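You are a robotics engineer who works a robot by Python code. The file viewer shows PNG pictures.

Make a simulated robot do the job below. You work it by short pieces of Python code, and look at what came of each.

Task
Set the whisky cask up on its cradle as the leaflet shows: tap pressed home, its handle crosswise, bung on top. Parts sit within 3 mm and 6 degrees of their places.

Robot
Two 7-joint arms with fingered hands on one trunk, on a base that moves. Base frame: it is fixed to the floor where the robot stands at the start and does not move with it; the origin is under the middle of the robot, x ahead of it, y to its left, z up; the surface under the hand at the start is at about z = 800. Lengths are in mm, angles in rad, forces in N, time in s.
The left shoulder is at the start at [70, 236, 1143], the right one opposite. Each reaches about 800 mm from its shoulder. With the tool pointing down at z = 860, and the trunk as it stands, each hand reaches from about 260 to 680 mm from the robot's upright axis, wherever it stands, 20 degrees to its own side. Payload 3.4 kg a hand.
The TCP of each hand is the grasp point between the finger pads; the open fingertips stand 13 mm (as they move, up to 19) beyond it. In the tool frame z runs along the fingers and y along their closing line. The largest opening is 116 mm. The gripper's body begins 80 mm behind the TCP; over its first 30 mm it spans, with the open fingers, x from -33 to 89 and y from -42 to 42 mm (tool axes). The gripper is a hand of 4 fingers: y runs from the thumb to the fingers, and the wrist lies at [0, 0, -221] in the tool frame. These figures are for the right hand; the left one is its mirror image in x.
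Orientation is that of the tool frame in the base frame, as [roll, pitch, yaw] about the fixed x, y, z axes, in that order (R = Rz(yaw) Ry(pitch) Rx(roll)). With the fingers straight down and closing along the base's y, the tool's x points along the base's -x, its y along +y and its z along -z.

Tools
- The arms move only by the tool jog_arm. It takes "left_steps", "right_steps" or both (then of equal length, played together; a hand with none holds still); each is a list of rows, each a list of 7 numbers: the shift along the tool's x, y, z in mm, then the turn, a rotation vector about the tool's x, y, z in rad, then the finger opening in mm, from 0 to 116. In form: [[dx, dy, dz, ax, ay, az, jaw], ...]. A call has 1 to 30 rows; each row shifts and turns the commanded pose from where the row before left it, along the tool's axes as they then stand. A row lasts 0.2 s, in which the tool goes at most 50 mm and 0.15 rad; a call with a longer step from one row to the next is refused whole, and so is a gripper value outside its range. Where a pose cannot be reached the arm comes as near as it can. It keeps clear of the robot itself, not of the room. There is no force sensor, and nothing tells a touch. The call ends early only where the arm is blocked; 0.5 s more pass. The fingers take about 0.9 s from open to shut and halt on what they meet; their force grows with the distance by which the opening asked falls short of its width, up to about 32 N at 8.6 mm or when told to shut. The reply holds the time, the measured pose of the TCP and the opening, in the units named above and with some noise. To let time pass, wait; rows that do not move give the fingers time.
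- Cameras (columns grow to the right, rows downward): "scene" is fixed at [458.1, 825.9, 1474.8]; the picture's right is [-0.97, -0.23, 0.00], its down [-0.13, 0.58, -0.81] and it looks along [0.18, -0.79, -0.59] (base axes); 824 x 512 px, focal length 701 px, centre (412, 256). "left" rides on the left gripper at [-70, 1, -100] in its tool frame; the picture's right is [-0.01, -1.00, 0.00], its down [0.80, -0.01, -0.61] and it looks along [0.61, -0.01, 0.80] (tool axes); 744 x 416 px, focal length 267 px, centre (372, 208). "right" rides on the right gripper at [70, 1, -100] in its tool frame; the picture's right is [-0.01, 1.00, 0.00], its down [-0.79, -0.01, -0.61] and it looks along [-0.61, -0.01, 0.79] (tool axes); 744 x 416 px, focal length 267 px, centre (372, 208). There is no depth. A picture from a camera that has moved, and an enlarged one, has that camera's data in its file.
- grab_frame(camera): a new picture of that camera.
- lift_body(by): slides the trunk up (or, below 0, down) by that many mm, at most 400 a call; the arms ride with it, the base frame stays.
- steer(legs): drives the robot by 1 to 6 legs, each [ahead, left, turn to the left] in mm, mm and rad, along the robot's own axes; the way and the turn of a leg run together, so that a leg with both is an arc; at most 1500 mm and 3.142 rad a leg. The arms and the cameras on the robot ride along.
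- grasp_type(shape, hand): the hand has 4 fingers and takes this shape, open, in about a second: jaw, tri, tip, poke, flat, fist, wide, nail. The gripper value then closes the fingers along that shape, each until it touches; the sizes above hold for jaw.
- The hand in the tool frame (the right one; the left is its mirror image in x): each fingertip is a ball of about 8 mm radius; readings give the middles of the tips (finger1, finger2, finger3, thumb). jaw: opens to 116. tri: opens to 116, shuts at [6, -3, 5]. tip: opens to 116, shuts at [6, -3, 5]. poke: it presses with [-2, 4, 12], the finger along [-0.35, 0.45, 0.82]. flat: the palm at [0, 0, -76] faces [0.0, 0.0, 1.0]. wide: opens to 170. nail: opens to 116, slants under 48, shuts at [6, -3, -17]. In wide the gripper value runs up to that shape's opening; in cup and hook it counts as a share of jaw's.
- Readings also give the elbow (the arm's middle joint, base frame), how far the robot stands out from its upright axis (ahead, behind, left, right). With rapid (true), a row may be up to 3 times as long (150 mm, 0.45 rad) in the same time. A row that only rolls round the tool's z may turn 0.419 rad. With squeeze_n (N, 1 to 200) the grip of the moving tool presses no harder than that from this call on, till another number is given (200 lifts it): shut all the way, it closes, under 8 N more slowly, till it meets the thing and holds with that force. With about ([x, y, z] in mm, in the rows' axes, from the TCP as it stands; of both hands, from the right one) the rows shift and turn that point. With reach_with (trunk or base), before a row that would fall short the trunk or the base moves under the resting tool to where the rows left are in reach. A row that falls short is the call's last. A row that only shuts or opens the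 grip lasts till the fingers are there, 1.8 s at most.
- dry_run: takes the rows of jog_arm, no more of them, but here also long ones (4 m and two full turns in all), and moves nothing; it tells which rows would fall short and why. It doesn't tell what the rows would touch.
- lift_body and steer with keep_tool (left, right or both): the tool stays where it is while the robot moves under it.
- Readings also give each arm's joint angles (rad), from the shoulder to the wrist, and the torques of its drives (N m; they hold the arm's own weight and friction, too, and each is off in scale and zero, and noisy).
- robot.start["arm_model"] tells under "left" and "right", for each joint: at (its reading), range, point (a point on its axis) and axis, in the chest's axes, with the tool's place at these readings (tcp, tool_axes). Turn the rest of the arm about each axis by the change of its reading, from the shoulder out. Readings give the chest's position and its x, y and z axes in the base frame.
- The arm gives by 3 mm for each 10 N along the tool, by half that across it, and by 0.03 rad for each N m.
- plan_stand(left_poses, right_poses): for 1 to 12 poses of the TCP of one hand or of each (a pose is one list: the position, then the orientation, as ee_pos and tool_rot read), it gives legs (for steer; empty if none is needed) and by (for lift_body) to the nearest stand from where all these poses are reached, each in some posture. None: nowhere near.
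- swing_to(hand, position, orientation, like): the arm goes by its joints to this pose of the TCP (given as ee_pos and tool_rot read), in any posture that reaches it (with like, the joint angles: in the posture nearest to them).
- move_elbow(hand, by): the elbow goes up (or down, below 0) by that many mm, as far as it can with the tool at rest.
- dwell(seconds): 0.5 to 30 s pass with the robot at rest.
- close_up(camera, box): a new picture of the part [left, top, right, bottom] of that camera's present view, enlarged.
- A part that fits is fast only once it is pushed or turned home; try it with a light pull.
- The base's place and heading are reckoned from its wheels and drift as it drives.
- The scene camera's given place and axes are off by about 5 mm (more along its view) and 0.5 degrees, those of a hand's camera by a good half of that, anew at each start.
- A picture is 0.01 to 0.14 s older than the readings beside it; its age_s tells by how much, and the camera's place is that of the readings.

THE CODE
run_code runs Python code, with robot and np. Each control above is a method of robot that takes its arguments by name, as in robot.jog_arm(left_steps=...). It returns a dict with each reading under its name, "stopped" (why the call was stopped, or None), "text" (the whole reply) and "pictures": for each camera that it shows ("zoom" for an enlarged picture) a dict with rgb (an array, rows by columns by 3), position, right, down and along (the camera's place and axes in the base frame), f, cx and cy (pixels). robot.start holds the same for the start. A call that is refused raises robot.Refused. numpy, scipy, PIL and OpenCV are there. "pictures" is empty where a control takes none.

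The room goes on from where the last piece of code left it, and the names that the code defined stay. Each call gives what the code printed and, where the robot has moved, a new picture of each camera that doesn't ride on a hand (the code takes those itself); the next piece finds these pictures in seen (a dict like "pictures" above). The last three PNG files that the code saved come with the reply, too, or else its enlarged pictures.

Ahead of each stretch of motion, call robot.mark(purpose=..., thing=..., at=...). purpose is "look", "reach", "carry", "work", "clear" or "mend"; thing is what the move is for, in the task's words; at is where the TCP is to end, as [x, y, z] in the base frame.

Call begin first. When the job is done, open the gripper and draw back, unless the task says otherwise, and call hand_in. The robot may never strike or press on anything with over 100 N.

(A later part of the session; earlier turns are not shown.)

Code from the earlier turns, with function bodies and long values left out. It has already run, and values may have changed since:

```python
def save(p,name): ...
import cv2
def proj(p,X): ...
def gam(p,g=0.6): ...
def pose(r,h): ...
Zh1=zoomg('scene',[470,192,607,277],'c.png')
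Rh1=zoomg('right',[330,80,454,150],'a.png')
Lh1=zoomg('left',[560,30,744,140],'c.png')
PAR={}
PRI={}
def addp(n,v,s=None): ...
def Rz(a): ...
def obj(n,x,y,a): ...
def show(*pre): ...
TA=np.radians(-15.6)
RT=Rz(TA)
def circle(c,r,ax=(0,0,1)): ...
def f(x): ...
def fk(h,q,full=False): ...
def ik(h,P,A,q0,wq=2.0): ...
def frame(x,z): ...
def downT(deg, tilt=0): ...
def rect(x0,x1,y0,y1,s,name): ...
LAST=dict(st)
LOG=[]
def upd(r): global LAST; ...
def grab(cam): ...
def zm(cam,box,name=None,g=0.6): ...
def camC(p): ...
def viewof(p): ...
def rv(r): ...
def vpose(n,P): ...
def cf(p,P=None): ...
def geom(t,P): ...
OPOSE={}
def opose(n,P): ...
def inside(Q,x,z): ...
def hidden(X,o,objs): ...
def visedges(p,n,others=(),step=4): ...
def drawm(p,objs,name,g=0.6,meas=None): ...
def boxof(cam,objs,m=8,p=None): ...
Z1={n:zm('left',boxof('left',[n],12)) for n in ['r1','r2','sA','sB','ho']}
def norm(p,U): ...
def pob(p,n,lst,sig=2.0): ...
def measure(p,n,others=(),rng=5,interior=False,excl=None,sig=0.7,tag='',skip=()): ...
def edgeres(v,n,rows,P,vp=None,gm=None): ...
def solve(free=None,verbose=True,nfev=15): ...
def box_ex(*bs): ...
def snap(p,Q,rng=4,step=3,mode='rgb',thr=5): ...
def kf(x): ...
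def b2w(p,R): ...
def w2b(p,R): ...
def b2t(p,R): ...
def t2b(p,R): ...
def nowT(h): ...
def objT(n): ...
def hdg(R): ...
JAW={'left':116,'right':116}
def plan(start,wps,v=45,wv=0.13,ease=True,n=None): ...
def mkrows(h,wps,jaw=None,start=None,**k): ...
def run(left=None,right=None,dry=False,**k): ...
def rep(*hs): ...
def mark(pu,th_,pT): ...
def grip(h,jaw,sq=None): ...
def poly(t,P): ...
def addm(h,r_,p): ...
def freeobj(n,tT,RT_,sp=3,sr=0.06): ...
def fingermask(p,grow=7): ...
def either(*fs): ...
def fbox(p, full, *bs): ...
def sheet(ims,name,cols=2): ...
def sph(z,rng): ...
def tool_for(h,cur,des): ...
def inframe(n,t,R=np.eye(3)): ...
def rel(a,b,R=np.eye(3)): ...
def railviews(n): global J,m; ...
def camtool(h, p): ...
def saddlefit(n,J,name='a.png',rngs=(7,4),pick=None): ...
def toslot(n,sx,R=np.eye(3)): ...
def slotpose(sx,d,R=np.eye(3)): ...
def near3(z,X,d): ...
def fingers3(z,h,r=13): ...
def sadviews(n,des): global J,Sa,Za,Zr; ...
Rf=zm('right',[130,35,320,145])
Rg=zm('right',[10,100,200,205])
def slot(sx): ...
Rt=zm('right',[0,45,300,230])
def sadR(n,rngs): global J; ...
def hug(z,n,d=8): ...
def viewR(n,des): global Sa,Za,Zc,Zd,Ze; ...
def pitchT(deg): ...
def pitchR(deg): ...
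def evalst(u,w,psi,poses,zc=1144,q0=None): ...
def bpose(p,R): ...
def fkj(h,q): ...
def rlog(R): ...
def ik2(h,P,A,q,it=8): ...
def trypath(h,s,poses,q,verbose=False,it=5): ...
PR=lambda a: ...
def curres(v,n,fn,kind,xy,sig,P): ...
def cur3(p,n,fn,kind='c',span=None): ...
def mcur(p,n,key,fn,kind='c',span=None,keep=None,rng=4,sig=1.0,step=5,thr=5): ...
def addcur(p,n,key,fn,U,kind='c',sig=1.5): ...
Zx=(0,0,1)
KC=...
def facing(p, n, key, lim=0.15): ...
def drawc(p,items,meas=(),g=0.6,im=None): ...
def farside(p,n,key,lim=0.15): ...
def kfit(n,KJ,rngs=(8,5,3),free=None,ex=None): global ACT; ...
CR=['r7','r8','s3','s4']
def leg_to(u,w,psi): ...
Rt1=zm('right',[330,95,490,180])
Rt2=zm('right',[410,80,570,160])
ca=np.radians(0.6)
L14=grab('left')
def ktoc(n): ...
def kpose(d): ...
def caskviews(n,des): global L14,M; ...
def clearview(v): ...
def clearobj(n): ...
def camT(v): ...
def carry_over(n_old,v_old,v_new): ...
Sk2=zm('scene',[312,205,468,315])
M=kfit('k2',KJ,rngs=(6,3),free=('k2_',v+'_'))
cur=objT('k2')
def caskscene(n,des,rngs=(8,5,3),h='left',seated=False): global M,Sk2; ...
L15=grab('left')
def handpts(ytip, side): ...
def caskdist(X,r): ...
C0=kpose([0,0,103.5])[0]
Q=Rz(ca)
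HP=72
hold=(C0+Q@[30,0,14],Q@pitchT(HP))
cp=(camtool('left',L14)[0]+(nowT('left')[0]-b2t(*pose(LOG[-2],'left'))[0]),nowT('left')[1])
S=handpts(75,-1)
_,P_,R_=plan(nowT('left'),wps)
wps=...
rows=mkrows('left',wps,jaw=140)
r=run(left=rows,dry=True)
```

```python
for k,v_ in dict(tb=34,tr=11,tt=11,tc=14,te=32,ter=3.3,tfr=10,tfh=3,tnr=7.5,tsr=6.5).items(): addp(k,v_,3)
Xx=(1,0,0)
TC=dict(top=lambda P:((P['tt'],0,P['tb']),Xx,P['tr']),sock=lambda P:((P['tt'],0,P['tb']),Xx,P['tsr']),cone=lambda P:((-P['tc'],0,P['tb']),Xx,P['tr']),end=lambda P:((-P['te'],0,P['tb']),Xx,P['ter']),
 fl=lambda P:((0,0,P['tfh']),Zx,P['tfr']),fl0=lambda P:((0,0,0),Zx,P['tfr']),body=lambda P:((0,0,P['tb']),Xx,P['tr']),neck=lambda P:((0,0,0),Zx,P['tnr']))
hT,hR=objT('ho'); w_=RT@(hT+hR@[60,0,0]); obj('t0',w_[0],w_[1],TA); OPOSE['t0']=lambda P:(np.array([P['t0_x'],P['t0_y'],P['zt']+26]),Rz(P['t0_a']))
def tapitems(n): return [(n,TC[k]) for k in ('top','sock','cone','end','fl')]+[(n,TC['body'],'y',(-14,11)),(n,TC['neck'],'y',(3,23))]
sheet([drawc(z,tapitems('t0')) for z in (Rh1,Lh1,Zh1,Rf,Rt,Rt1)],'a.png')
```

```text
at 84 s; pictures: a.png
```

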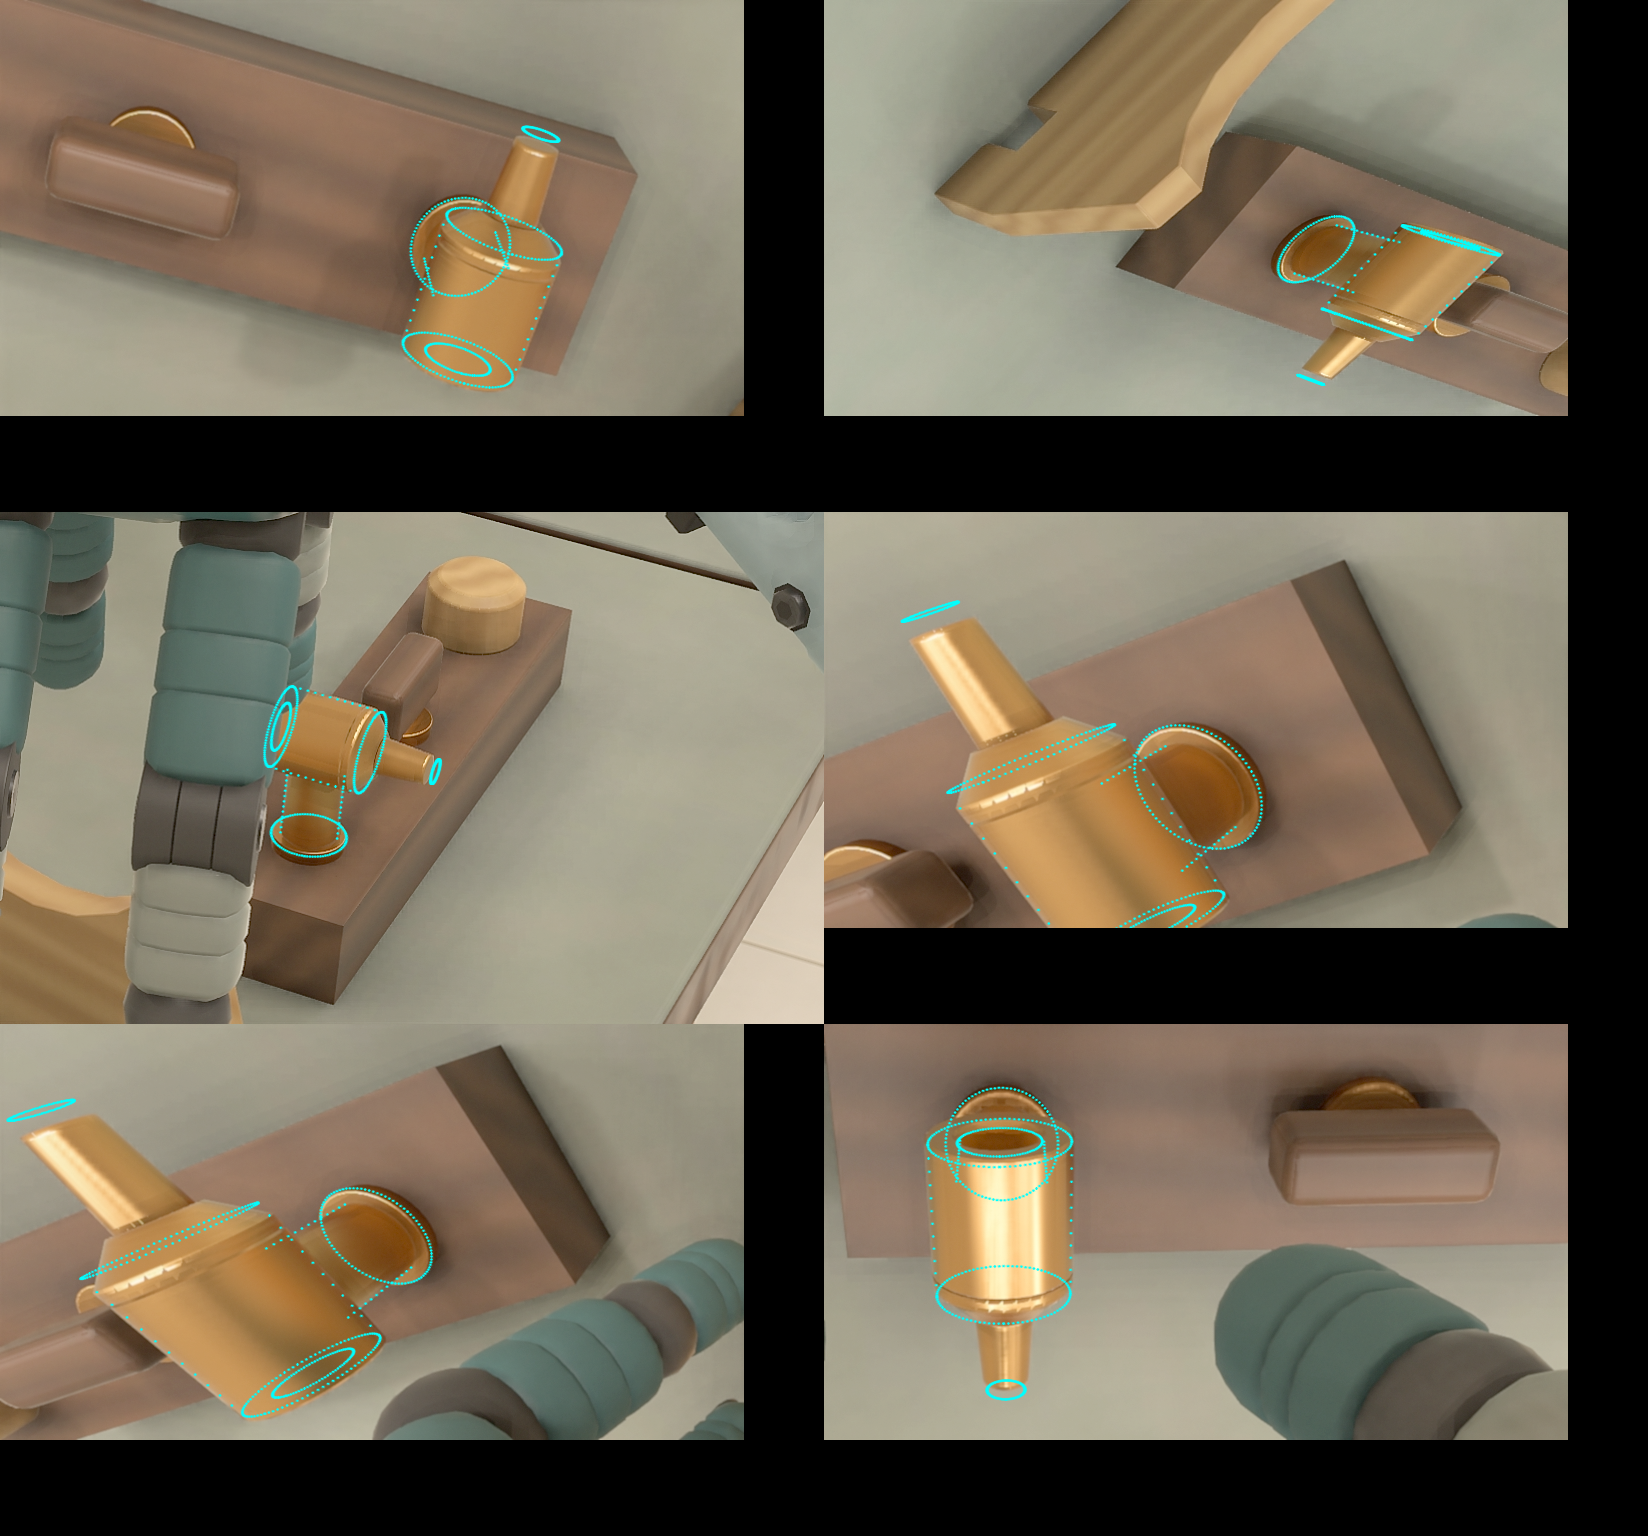

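```python
PAR.update(tc=11.5,te=30,tfr=9.5,tfh=2.5,tt=11.3)
def inbox(*b): return box_ex(*b)
for rng in (5,3):
    MM={}
    def A_(z,k,**kw): MM.setdefault(id(z),[]).append(mcur(z,'t0',k,TC[k],rng=rng,**kw))
    for z in (Rh1,Lh1,Rf,Rt,Rt1): A_(z,'body',kind='y',span=(-9,9),step=3)
    A_(Rt1,'top',step=6); A_(Rt1,'sock',step=8); A_(Z1['ho'],'top',step=8); A_(Z1['ho'],'sock',step=10)
    A_(Rh1,'top',step=6,keep=inbox((400,362,520,416))); A_(Rt,'top',step=6,keep=lambda U:U[:,1]>395-(U[:,0]-245)*0.56)
    A_(Zh1,'neck',kind='y',span=(7,16),step=3); A_(Lh1,'neck',kind='y',span=(8,15),step=3)
    A_(Rh1,'end',step=12); A_(Zh1,'end',step=12); A_(Zh1,'fl',step=6,keep=inbox((260,325,360,360))); A_(Lh1,'fl',step=6,keep=inbox((440,200,485,290)))
    ACT=['t0']; solve(free=('t0_','tb','tr','tt','te','tf','tn','ts'),verbose=False); ACT=None
show('t0','tb','tr','tt','te','tf','tn','ts'); print(objT('t0')[0],hdg(objT('t0')[1]),hR.T@(objT('t0')[0]-hT))
# handle and bung
for k,v_ in dict(gL=36,gT=12,gz0=4,gz1=22,gfr=9,bR=14,bz=16,bz1=19,bR1=11).items(): addp(k,v_,4)
for n,xx in (('g0',0),('b0',-60)):
    w_=RT@(hT+hR@[xx,0,0]); obj(n,w_[0],w_[1],TA); OPOSE[n]=lambda P,n=n:(np.array([P[n+'_x'],P[n+'_y'],P['zt']+26]),Rz(P[n+'_a']))
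BC=dict(side=lambda P:((0,0,0),Zx,P['bR']),base=lambda P:((0,0,0),Zx,P['bR']),sh=lambda P:((0,0,P['bz']),Zx,P['bR']),top=lambda P:((0,0,P['bz1']),Zx,P['bR1']))
def gbox(n,P=None):
    P=P or PAR; t,R=opose(n,P); a,b=P['gT']/2,P['gL']/2; V=np.array([[x,y,z] for z in (P['gz0'],P['gz1']) for x,y in ((a,b),(-a,b),(-a,-b),(a,-b))]); V=t+V@R.T
    return [V[[i,j]] for i,j in [(0,1),(1,2),(2,3),(3,0),(4,5),(5,6),(6,7),(7,4),(0,4),(1,5),(2,6),(3,7)]]
def drawg(z,n,im=None):
    im=np.ascontiguousarray(gam(z,0.6)) if im is None else im; q=cf(z)
    for l in gbox(n):
        for u in proj(q,l[0]+np.linspace(0,1,25)[:,None]*(l[1]-l[0])): cv2.circle(im,(int((u[0]-.5)*16),int((u[1]-.5)*16)),11,(0,255,255),-1,cv2.LINE_AA,4)
    return im
Sh=zm('scene',[470,192,607,277])
sheet([drawg(z,'g0',drawc(z,[('b0',BC[k]) for k in ('base','sh','top')]+tapitems('t0'))) for z in (Rg,Rt2,Zh1,Z1['ho'])],'a.png')
```

```text
tb=34.03±0.05, tr=11.46±0.03, tt=11.64±0.08, te=30.12±0.10, ter=3.91±0.11, tfr=9.74±0.15, tfh=3.73±0.17, tnr=7.55±0.07, tsr=5.70±0.10, t0_x=497.31±0.07, t0_y=-118.04±0.04, t0_a=-15.47±0.16
[510.73  20.04 828.01] 0.13156145968599092 [60.1   0.05 26.  ]
at 84 s; pictures: a.png
```

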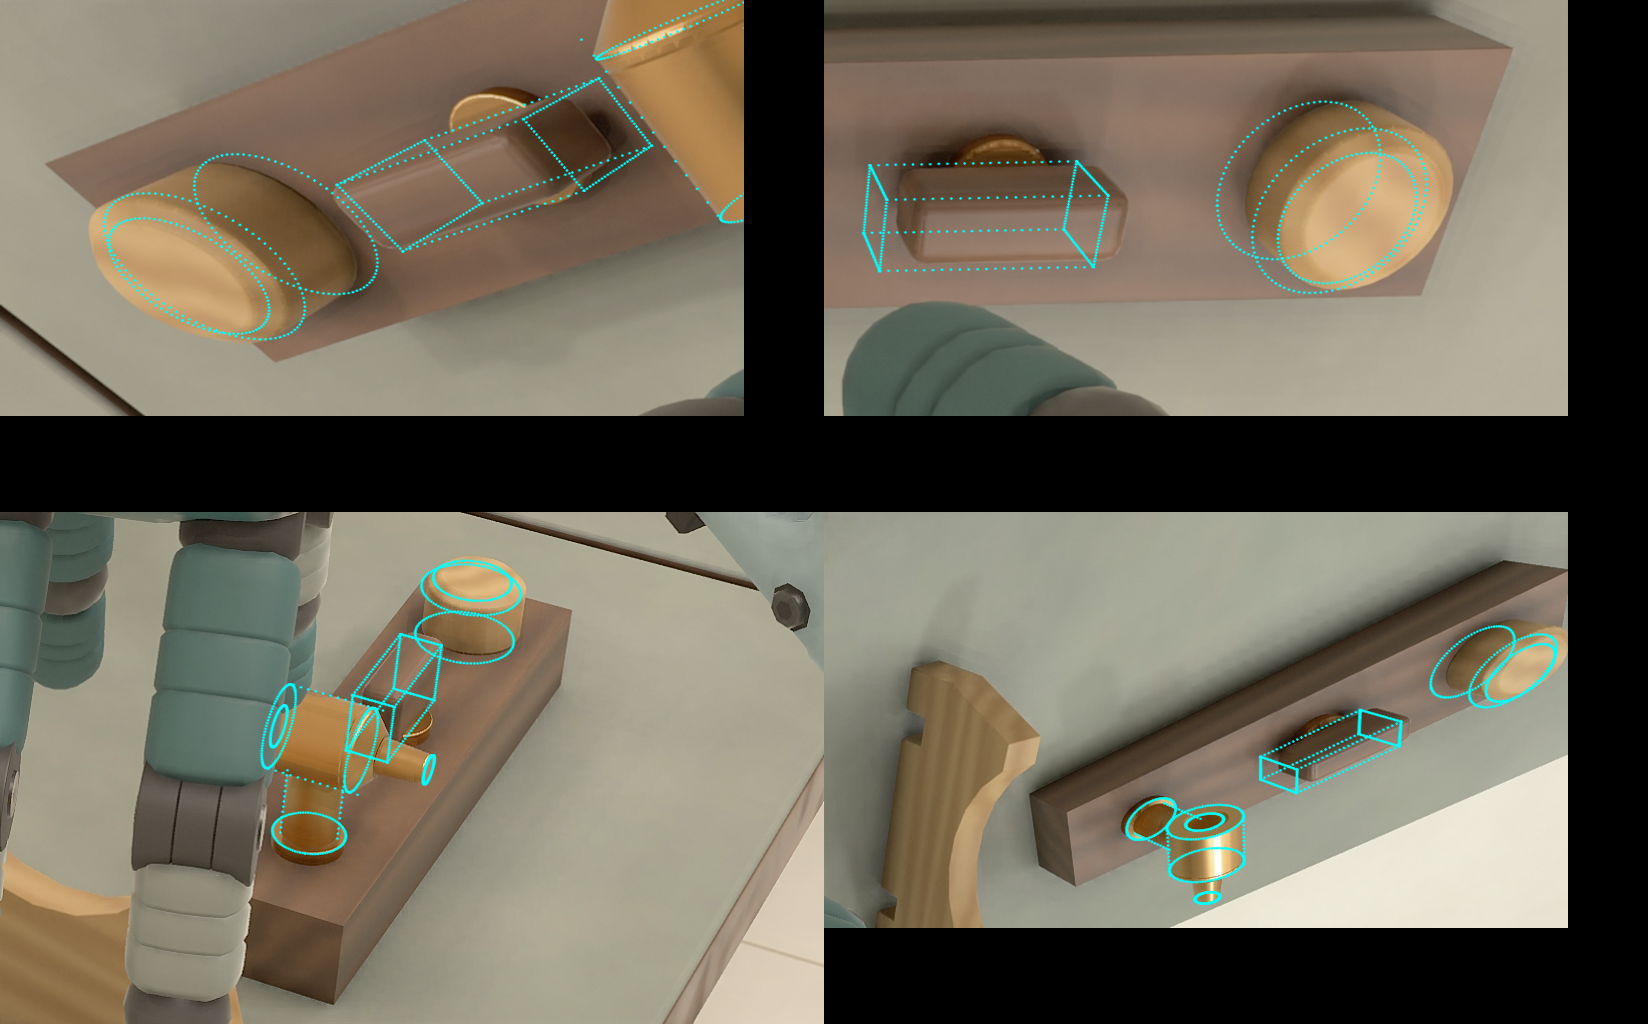

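```python
tT,tR=objT('t0'); tcen=tT+[0,0,PAR['tb']]
mark('reach','tap',tcen); upd(robot.grasp_type(shape='tip',hand='right')); JAW['right']=116; print(LAST['right_fingertips'],LAST['right_grip_width'])
R11=grab('right'); save(R11,'a.png'); zm('scene',[470,90,607,210],'b.png');
```

```text
[[19.2, 64.5, 5.4], [-19.1, 65.7, 4.5], [-18.4, -64.8, 5.1], [19.4, -65.0, 4.2]] 115.9
at 85 s; pictures: scene, a.png, b.png
```

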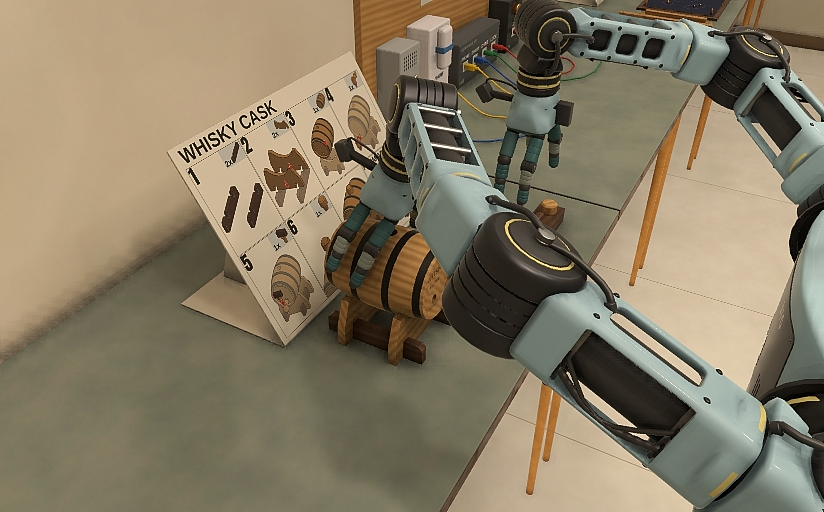

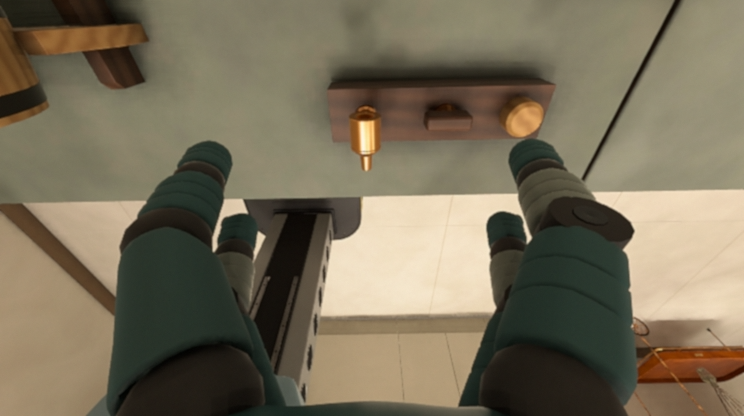

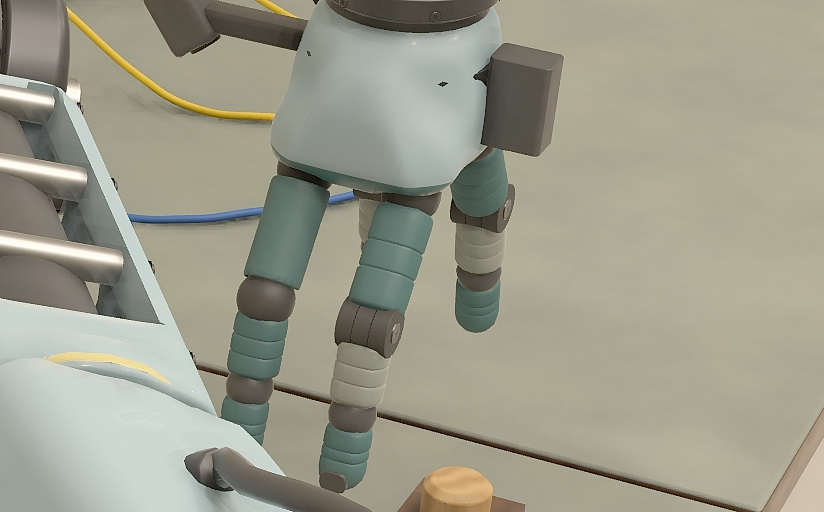

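```python
Zb_=zm('left',[240,55,505,400]); v=viewof(Zb_)
for i in range(3): PRI[f'{v}_t{i}']=(0,2)
KJ=[(Zb_,'bung',None)]+[(Zb_,k,'near') for k in ('g3','g4','h4','h3')]
M=kfit('k4',KJ,rngs=(5,3),free=('k4_','kbr',v+'_')); print(ktoc('k4')); show('kbr',v+'_')
cpL=camtool('left',Zb_); print(cpL[0])
LEAN=25; PIN=np.array([19,0,5.]); Gt=tR@pitchR(90+LEAN); gt=tcen-Gt@PIN
R11z=zm('right',[315,55,575,185]); v=viewof(R11z)
for rng in (12,5): measure(R11z,'ho',rng=rng,excl=either(fingermask(R11z),box_ex((90,200,220,416)))); ACT=[]; solve(free=(v+'_',),verbose=False); ACT=None
cpR=camtool('right',R11z); print(cpR[0],nowT('right')[0])
kc=objT('k4')[0]; hold=(kc+Q@[29,0.8,13],hold[1])
wr=[(gt-Gt[:,2]*42,Gt)]; n=len(mkrows('right',wr,start=cpR))
rr=mkrows('right',wr,start=cpR,n=n,jaw=44); rl=mkrows('left',[hold],start=cpL,n=n,jaw=124)
r=run(left=rl,right=rr,dry=True)
if 'every row' in r['text']:
    run(left=rl,right=rr); rep(); print(LAST['right_fingertips'],LAST['left_fingertips'])
    R12=grab('right'); addm('right',LAST,R12); L17=grab('left'); Rz_=zm('right',[250,60,490,200])
    sheet([gam(R12),drawc(Rz_,tapitems('t0'),im=drawm(Rz_,['ho'],None)),drawc(L17,[('k4',KC[k]) for k in ('bung','g3','bot')]),gam(zm('scene',[290,130,510,380]))],'a.png')
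```

```text
(array([  0.9 ,   0.31, 103.86]), array([ 0.31, -0.38, -0.19]))
kbr=9.38±0.12, v42_t0=0.70±0.46, v42_r0=-0.00±0.08, v42_t1=-0.09±0.38, v42_r1=-0.01±0.08, v42_t2=-0.72±0.43, v42_r2=-0.02±0.08
[635.42 260.34 932.71]
[515.73  16.5  956.  ] [517.07  16.   956.5 ]
5 rows: every row is in reach
left fingertips at the last pose, as now bent (base frame): [[727.0, 158.0, 928.0], [692.0, 167.0, 915.0], [654.0, 16.0, 915.0], [688.0, 7.0, 928.0]]
right fingertips at the last pose, as now bent (base frame): [[504.0, -179.0, 901.0], [470.0, -170.0, 917.0], [504.0, -44.0, 917.0], [538.0, -52.0, 901.0]]
["left joints allow a turn about the tool's z of: [2.269, -3.665]", "right joints allow a turn about the tool's z of: [4.189, -1.92]"]
left T [641.03 262.96 920.  ] hdg -179.38 x [-0.951, -0.01, -0.308] z [0.308, -0.001, -0.951] grip 126.2 
   q [ 1.91  0.   -1.81  0.94 -1.41  1.4  -0.64] tq [13.55  1.82  5.35 -2.33 -0.29  0.02  0.02] elbow [ 362.  486. 1113.]
right T [515.77  20.41 914.  ] hdg 0.02 x [0.908, 0.0, -0.42] z [-0.42, 0.0, -0.908] grip 43.0 
   q [ 1.92  0.63 -1.89  1.17 -1.06  1.96 -1.03] tq [14.77 -0.9   4.06 -1.92  0.16  0.22  0.01] elbow [ 323. -101. 1104.]
t 87.6 chest z 1030.2
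[[18.6, 28.5, 4.7], [-18.9, 30.5, 5.5], [-18.8, -30.0, 5.1], [19.1, -30.3, 5.4]] [[-19.3, 70.1, 1.7], [18.0, 70.1, 2.4], [18.1, -69.6, 1.4], [-19.5, -69.9, 1.9]]
at 88 s; pictures: scene, a.png
```

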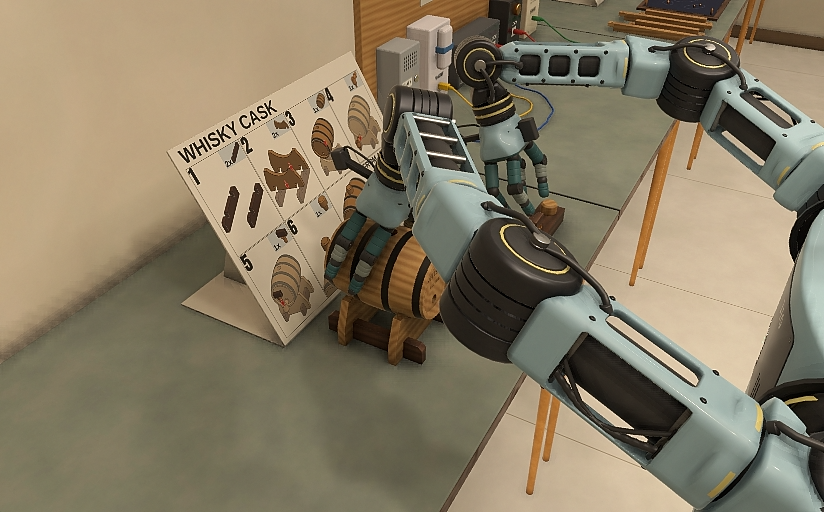

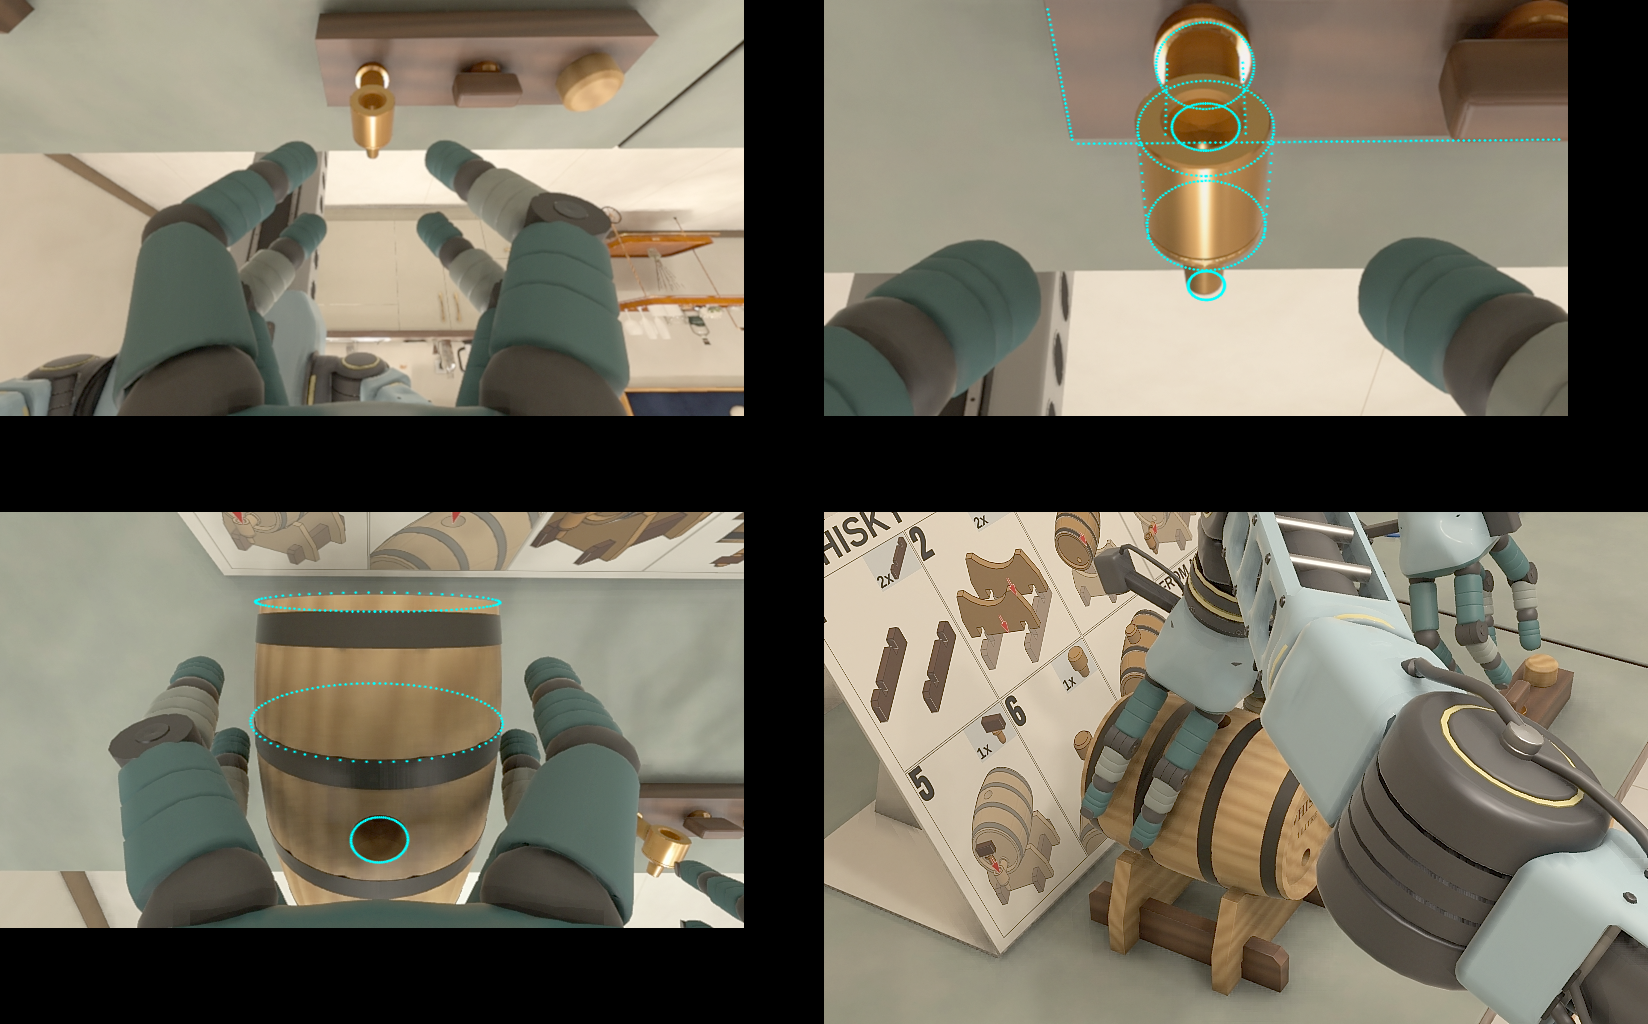

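```python
Rz2=zm('right',[305,0,670,170]); v=viewof(Rz2)
for i in range(3): PRI[f'{v}_t{i}']=(0,1.5)
for rng in (10,6,3):
    measure(Rz2,'ho',rng=rng,excl=either(fingermask(Rz2),box_ex((90,190,220,300),(300,190,470,300),(500,190,680,300))))
    for k,kw in dict(top=dict(step=6),sock=dict(step=8),body=dict(kind='y',span=(-9,9),step=3)).items(): mcur(Rz_,'t0',k,TC[k],rng=rng,**kw)
    ACT=['t0']; solve(free=(v+'_',),verbose=False); ACT=None
show(v+'_'); cpR=camtool('right',Rz2); print(cpR[0],nowT('right')[0],'tap centre in tool',cpR[1].T@(tcen-cpR[0]))
def drawtips(z,h,cp,im=None,r=8):
    im=np.ascontiguousarray(gam(z,0.6)) if im is None else im; q=cf(z)
    for t in LAST[h+'_fingertips']:
        X=RT@(cp[0]+cp[1]@np.array(t)); d=X-q['position']
        for u in proj(q,circle(X,r,d))[::4]:
            if abs(u).max()<5000: cv2.circle(im,(int((u[0]-.5)*16),int((u[1]-.5)*16)),14,(255,0,0),-1,cv2.LINE_AA,4)
    return im
Lz=zm('left',[600,250,744,416]); Sz=zm('scene',[470,140,607,230]); Rz3=zm('right',[230,110,510,270])
sheet([drawtips(Rz3,'right',cpR),drawtips(Lz,'right',cpR,im=drawc(Lz,tapitems('t0'))),drawtips(Sz,'right',cpR),drawc(Rz_,tapitems('t0'))],'a.png')
```

```text
v44_t0=0.48±0.18, v44_r0=0.01±0.07, v44_t1=0.84±0.19, v44_r1=0.02±0.06, v44_t2=0.59±0.21, v44_r2=-0.00±0.05
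[512.46  21.01 914.22] [515.77  20.41 914.  ] tap centre in tool [20.31  0.98 48.09]
at 88 s; pictures: a.png
```

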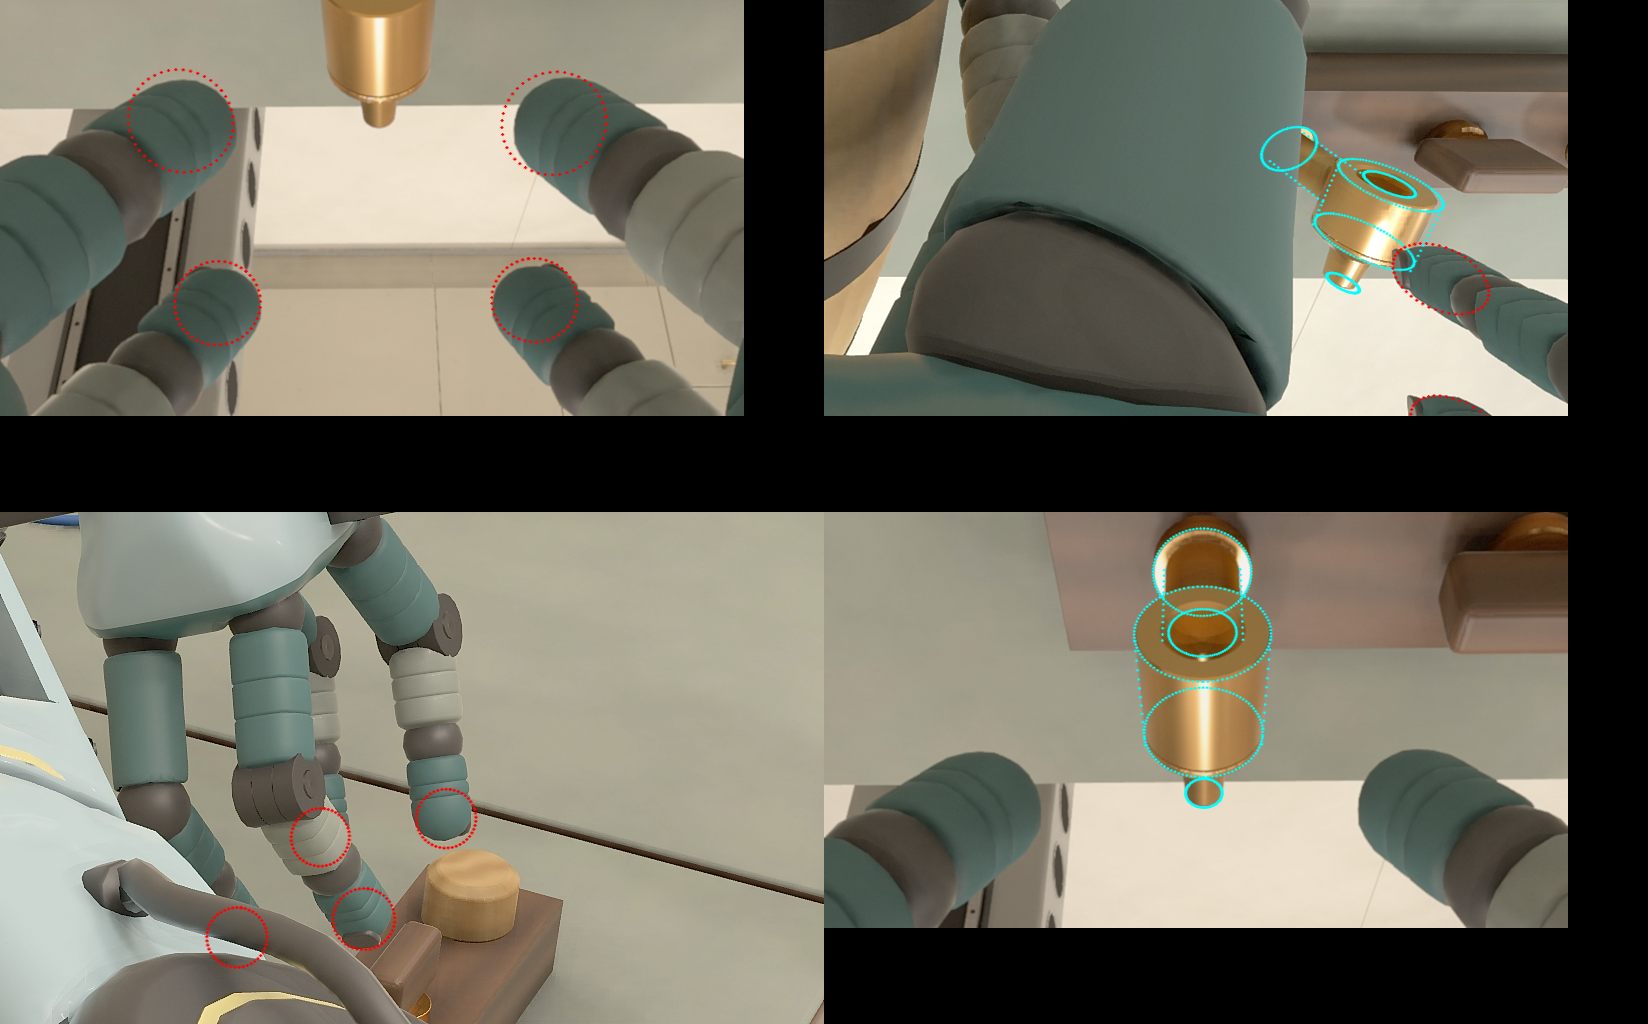

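```python
d=cpR[1].T@(tcen-cpR[0])-[19,0.2,4.6]; print(d)
rr=mkrows('right',[(cpR[0]+cpR[1]@d,Gt)],start=cpR,n=4,jaw=36); rl=[[0,-1.2,0,0,0,0,118],[0,0,0,0,0,0,0],[0,0,0,0,0,0,0],[0,0,0,0,0,0,0]]
run(left=rl,right=rr,squeeze_n=200); rep(); print(LAST['left_fingertips'],LAST['right_fingertips'])
R13=grab('right'); addm('right',LAST,R13); Rz_=zm('right',[255,75,495,215]); Rz2=zm('right',[295,10,700,180]); v=viewof(Rz2)
for i in range(3): PRI[f'{v}_t{i}']=(0,1.5)
for rng in (12,6,3):
    measure(Rz2,'ho',rng=rng,excl=either(fingermask(Rz2),box_ex((60,150,230,416),(290,190,490,416),(500,190,744,416))))
    for k,kw in dict(top=dict(step=6),sock=dict(step=8),body=dict(kind='y',span=(-9,9),step=3)).items(): mcur(Rz_,'t0',k,TC[k],rng=rng,**kw)
    ACT=['t0']; solve(free=(v+'_',),verbose=False); ACT=None
cpR=camtool('right',Rz2); print('tap centre in tool',cpR[1].T@(tcen-cpR[0]))
Lz=zm('left',[600,250,744,416]); L18=grab('left')
sheet([drawtips(Rz_,'right',cpR,im=drawc(Rz_,tapitems('t0'))),drawm(Rz2,['ho'],None),gam(Lz),drawc(L18,[('k4',KC[k]) for k in ('bung','g3','bot')])],'a.png')
```

```text
[ 1.31  0.78 43.49]
["left joints allow a turn about the tool's z of: [2.269, -3.665]", "right joints allow a turn about the tool's z of: [4.189, -1.92]"]
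left T [640.65 260.16 920.5 ] hdg -179.38 x [-0.951, -0.01, -0.308] z [0.308, -0.001, -0.951] grip 102.5 
   q [ 1.91 -0.   -1.81  0.93 -1.41  1.4  -0.64] tq [12.72  1.13  5.22 -2.09  0.06  0.22  0.  ] elbow [ 361.  485. 1115.]
right T [496.84  20.66 873.5 ] hdg -0.03 x [0.906, -0.001, -0.424] z [-0.424, -0.004, -0.906] grip 34.5 
   q [ 1.9   0.7  -1.94  1.32 -1.06  1.86 -0.99] tq [13.81 -1.62  4.05 -2.16  0.19  0.28 -0.01] elbow [ 314. -115. 1093.]
t 88.9 chest z 1030.9
[[-18.6, 57.1, 5.1], [19.1, 64.4, 5.8], [19.3, -63.5, 4.9], [-19.2, -56.2, 5.4]] [[19.4, 24.5, 4.3], [-18.4, 25.8, 5.0], [-18.9, -26.9, 5.0], [18.9, -25.2, 4.4]]
tap centre in tool [19.72  0.21  4.32]
at 89 s; pictures: scene, a.png
```

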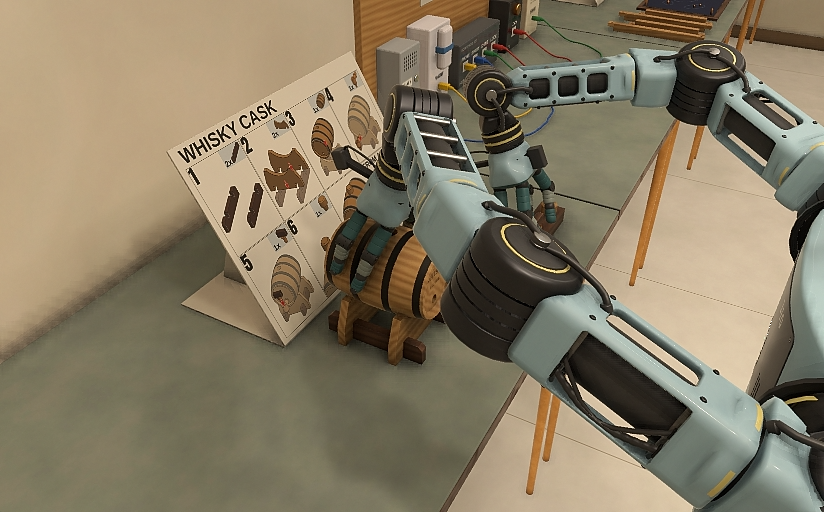

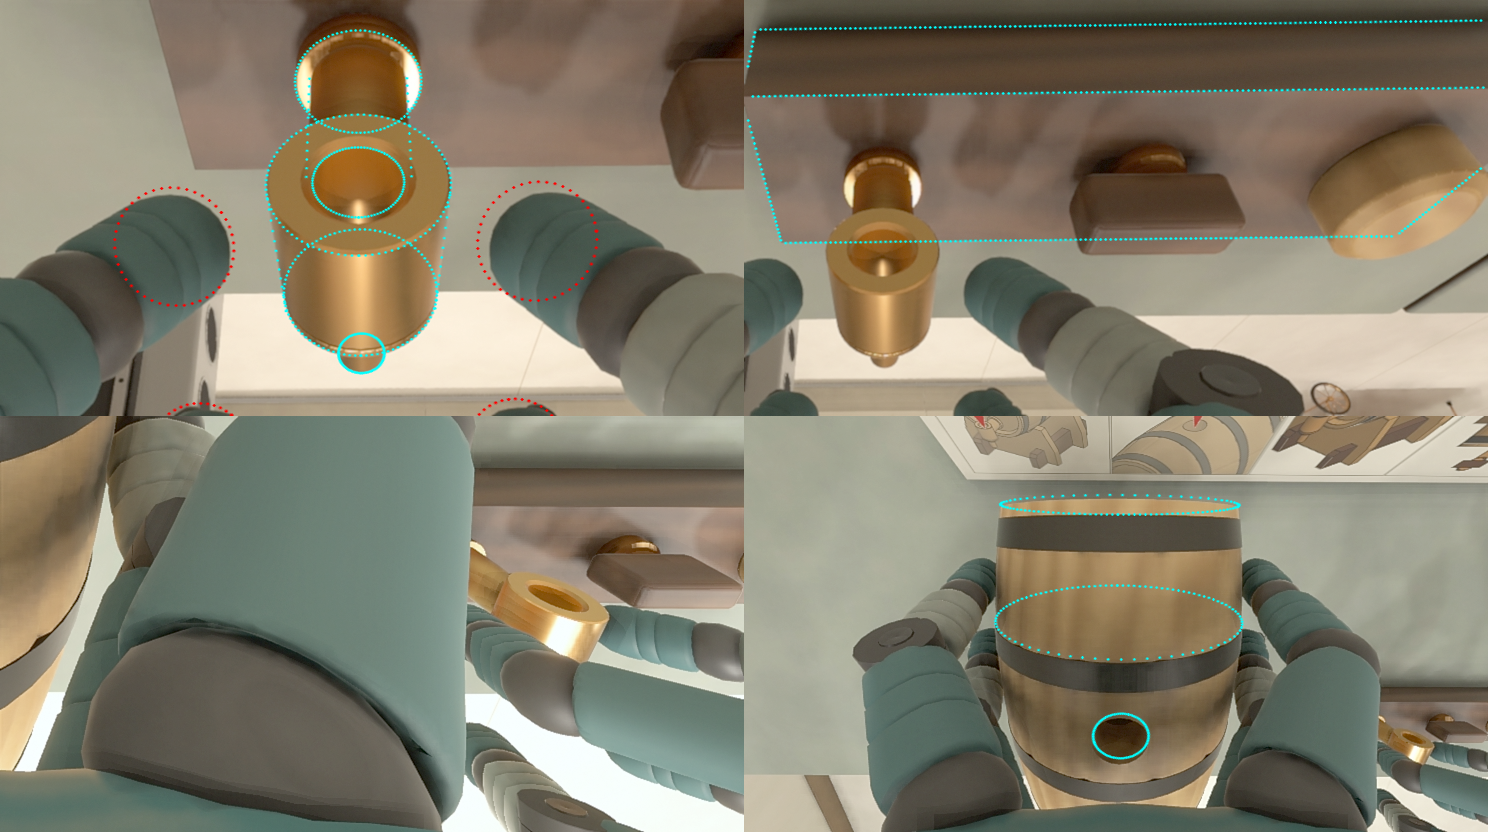

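```python
Rhb=zm('right',[470,70,744,190]); Rhb2=Rz2; Rtap0=Rz_
grip('right',0,sq=200); rep('right')
Rz_=zm('right',[255,75,495,215]); R14=grab('right'); sheet([drawc(Rz_,tapitems('t0')),gam(R14)],'a.png')
```

```text
["right joints allow a turn about the tool's z of: [4.189, -1.92]"]
right grip 12.9 [[19.6, 17.0, 4.4], [-19.8, 3.1, 3.6], [-19.7, -5.2, 2.7], [18.6, -13.2, 1.6]]
right T [497.66  19.94 873.7 ] hdg -0.15 x [0.905, -0.002, -0.425] z [-0.425, -0.005, -0.905] grip 12.9 
   q [ 1.9   0.69 -1.94  1.31 -1.06  1.86 -0.99] tq [12.42 -2.32  3.64 -2.37 -0.09 -0.11  0.  ] elbow [ 317. -115. 1093.]
t 91.1 chest z 1030.9
at 91 s; pictures: scene, a.png
```

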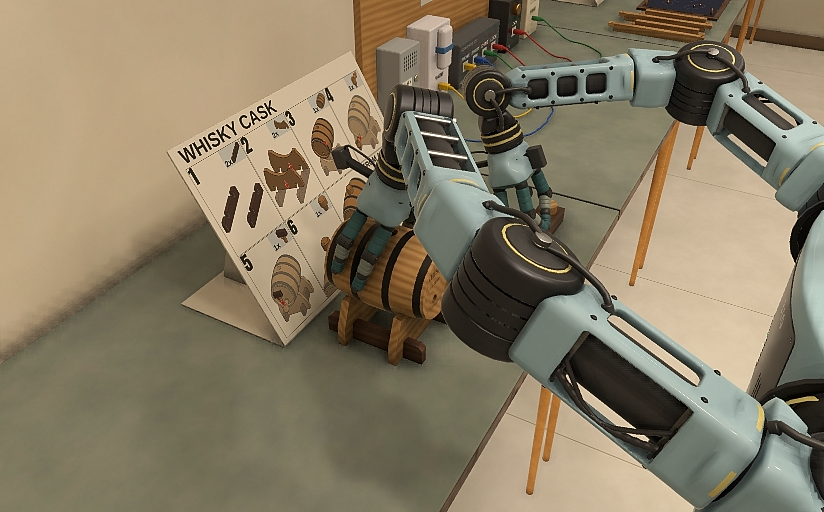

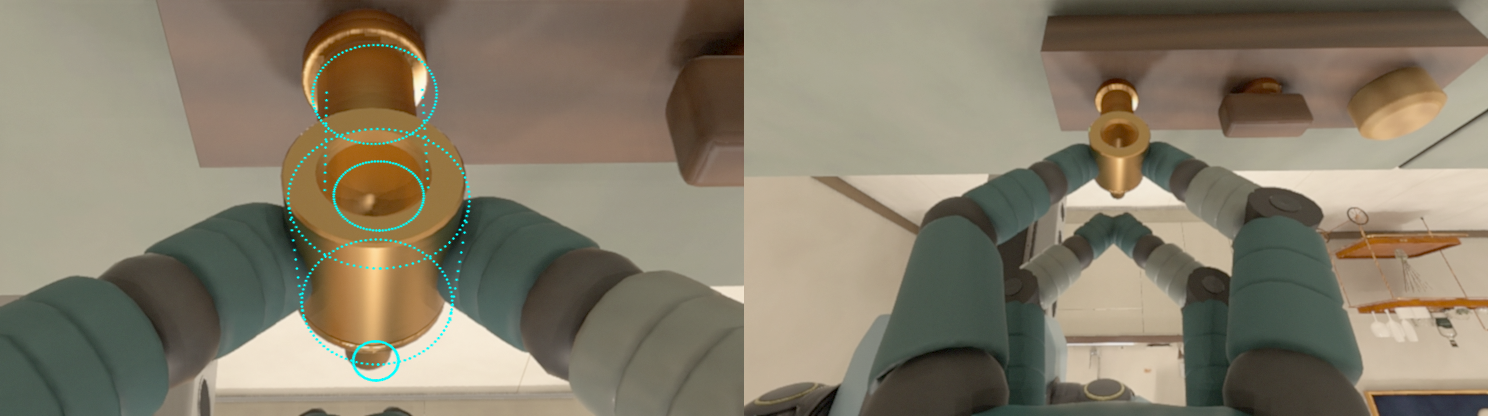

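```python
kc,kR=objT('k4'); holeT=kc+kR@[-PAR['ke'],0,75-PAR['kd']]; print(holeT)
mark('carry','tap',holeT+kR@[0,0,34]-pitchR(LEAN)@PIN)
p,G=nowT('right'); run(right=mkrows('right',[(p+[0,0,32],G)],n=4,jaw=0)); rep('right'); print(LAST['right_fingertips'])
R15=grab('right'); addm('right',LAST,R15); Rz_=zm('right',[265,60,485,205]); Lz=zm('left',[600,250,744,416]); Sz=zm('scene',[470,160,607,250])
sheet([gam(Rz_),gam(R15),gam(Lz),gam(Sz)],'a.png')
```

```text
[544.05 260.05 877.37]
["right joints allow a turn about the tool's z of: [4.189, -1.92]"]
right T [498.54  21.64 904.2 ] hdg -0.03 x [0.904, -0.001, -0.427] z [-0.427, -0.003, -0.904] grip 0.0 
   q [ 1.96  0.68 -1.95  1.29 -1.02  1.92 -0.99] tq [14.15 -1.11  4.28 -2.31  0.05  0.37 -0.05] elbow [ 315. -107. 1105.]
t 92.5 chest z 1030.5
[[19.0, 9.0, 5.5], [-19.0, 6.5, 6.7], [-19.0, -6.7, 4.9], [18.6, -10.0, 4.9]]
at 93 s; pictures: scene, a.png
```

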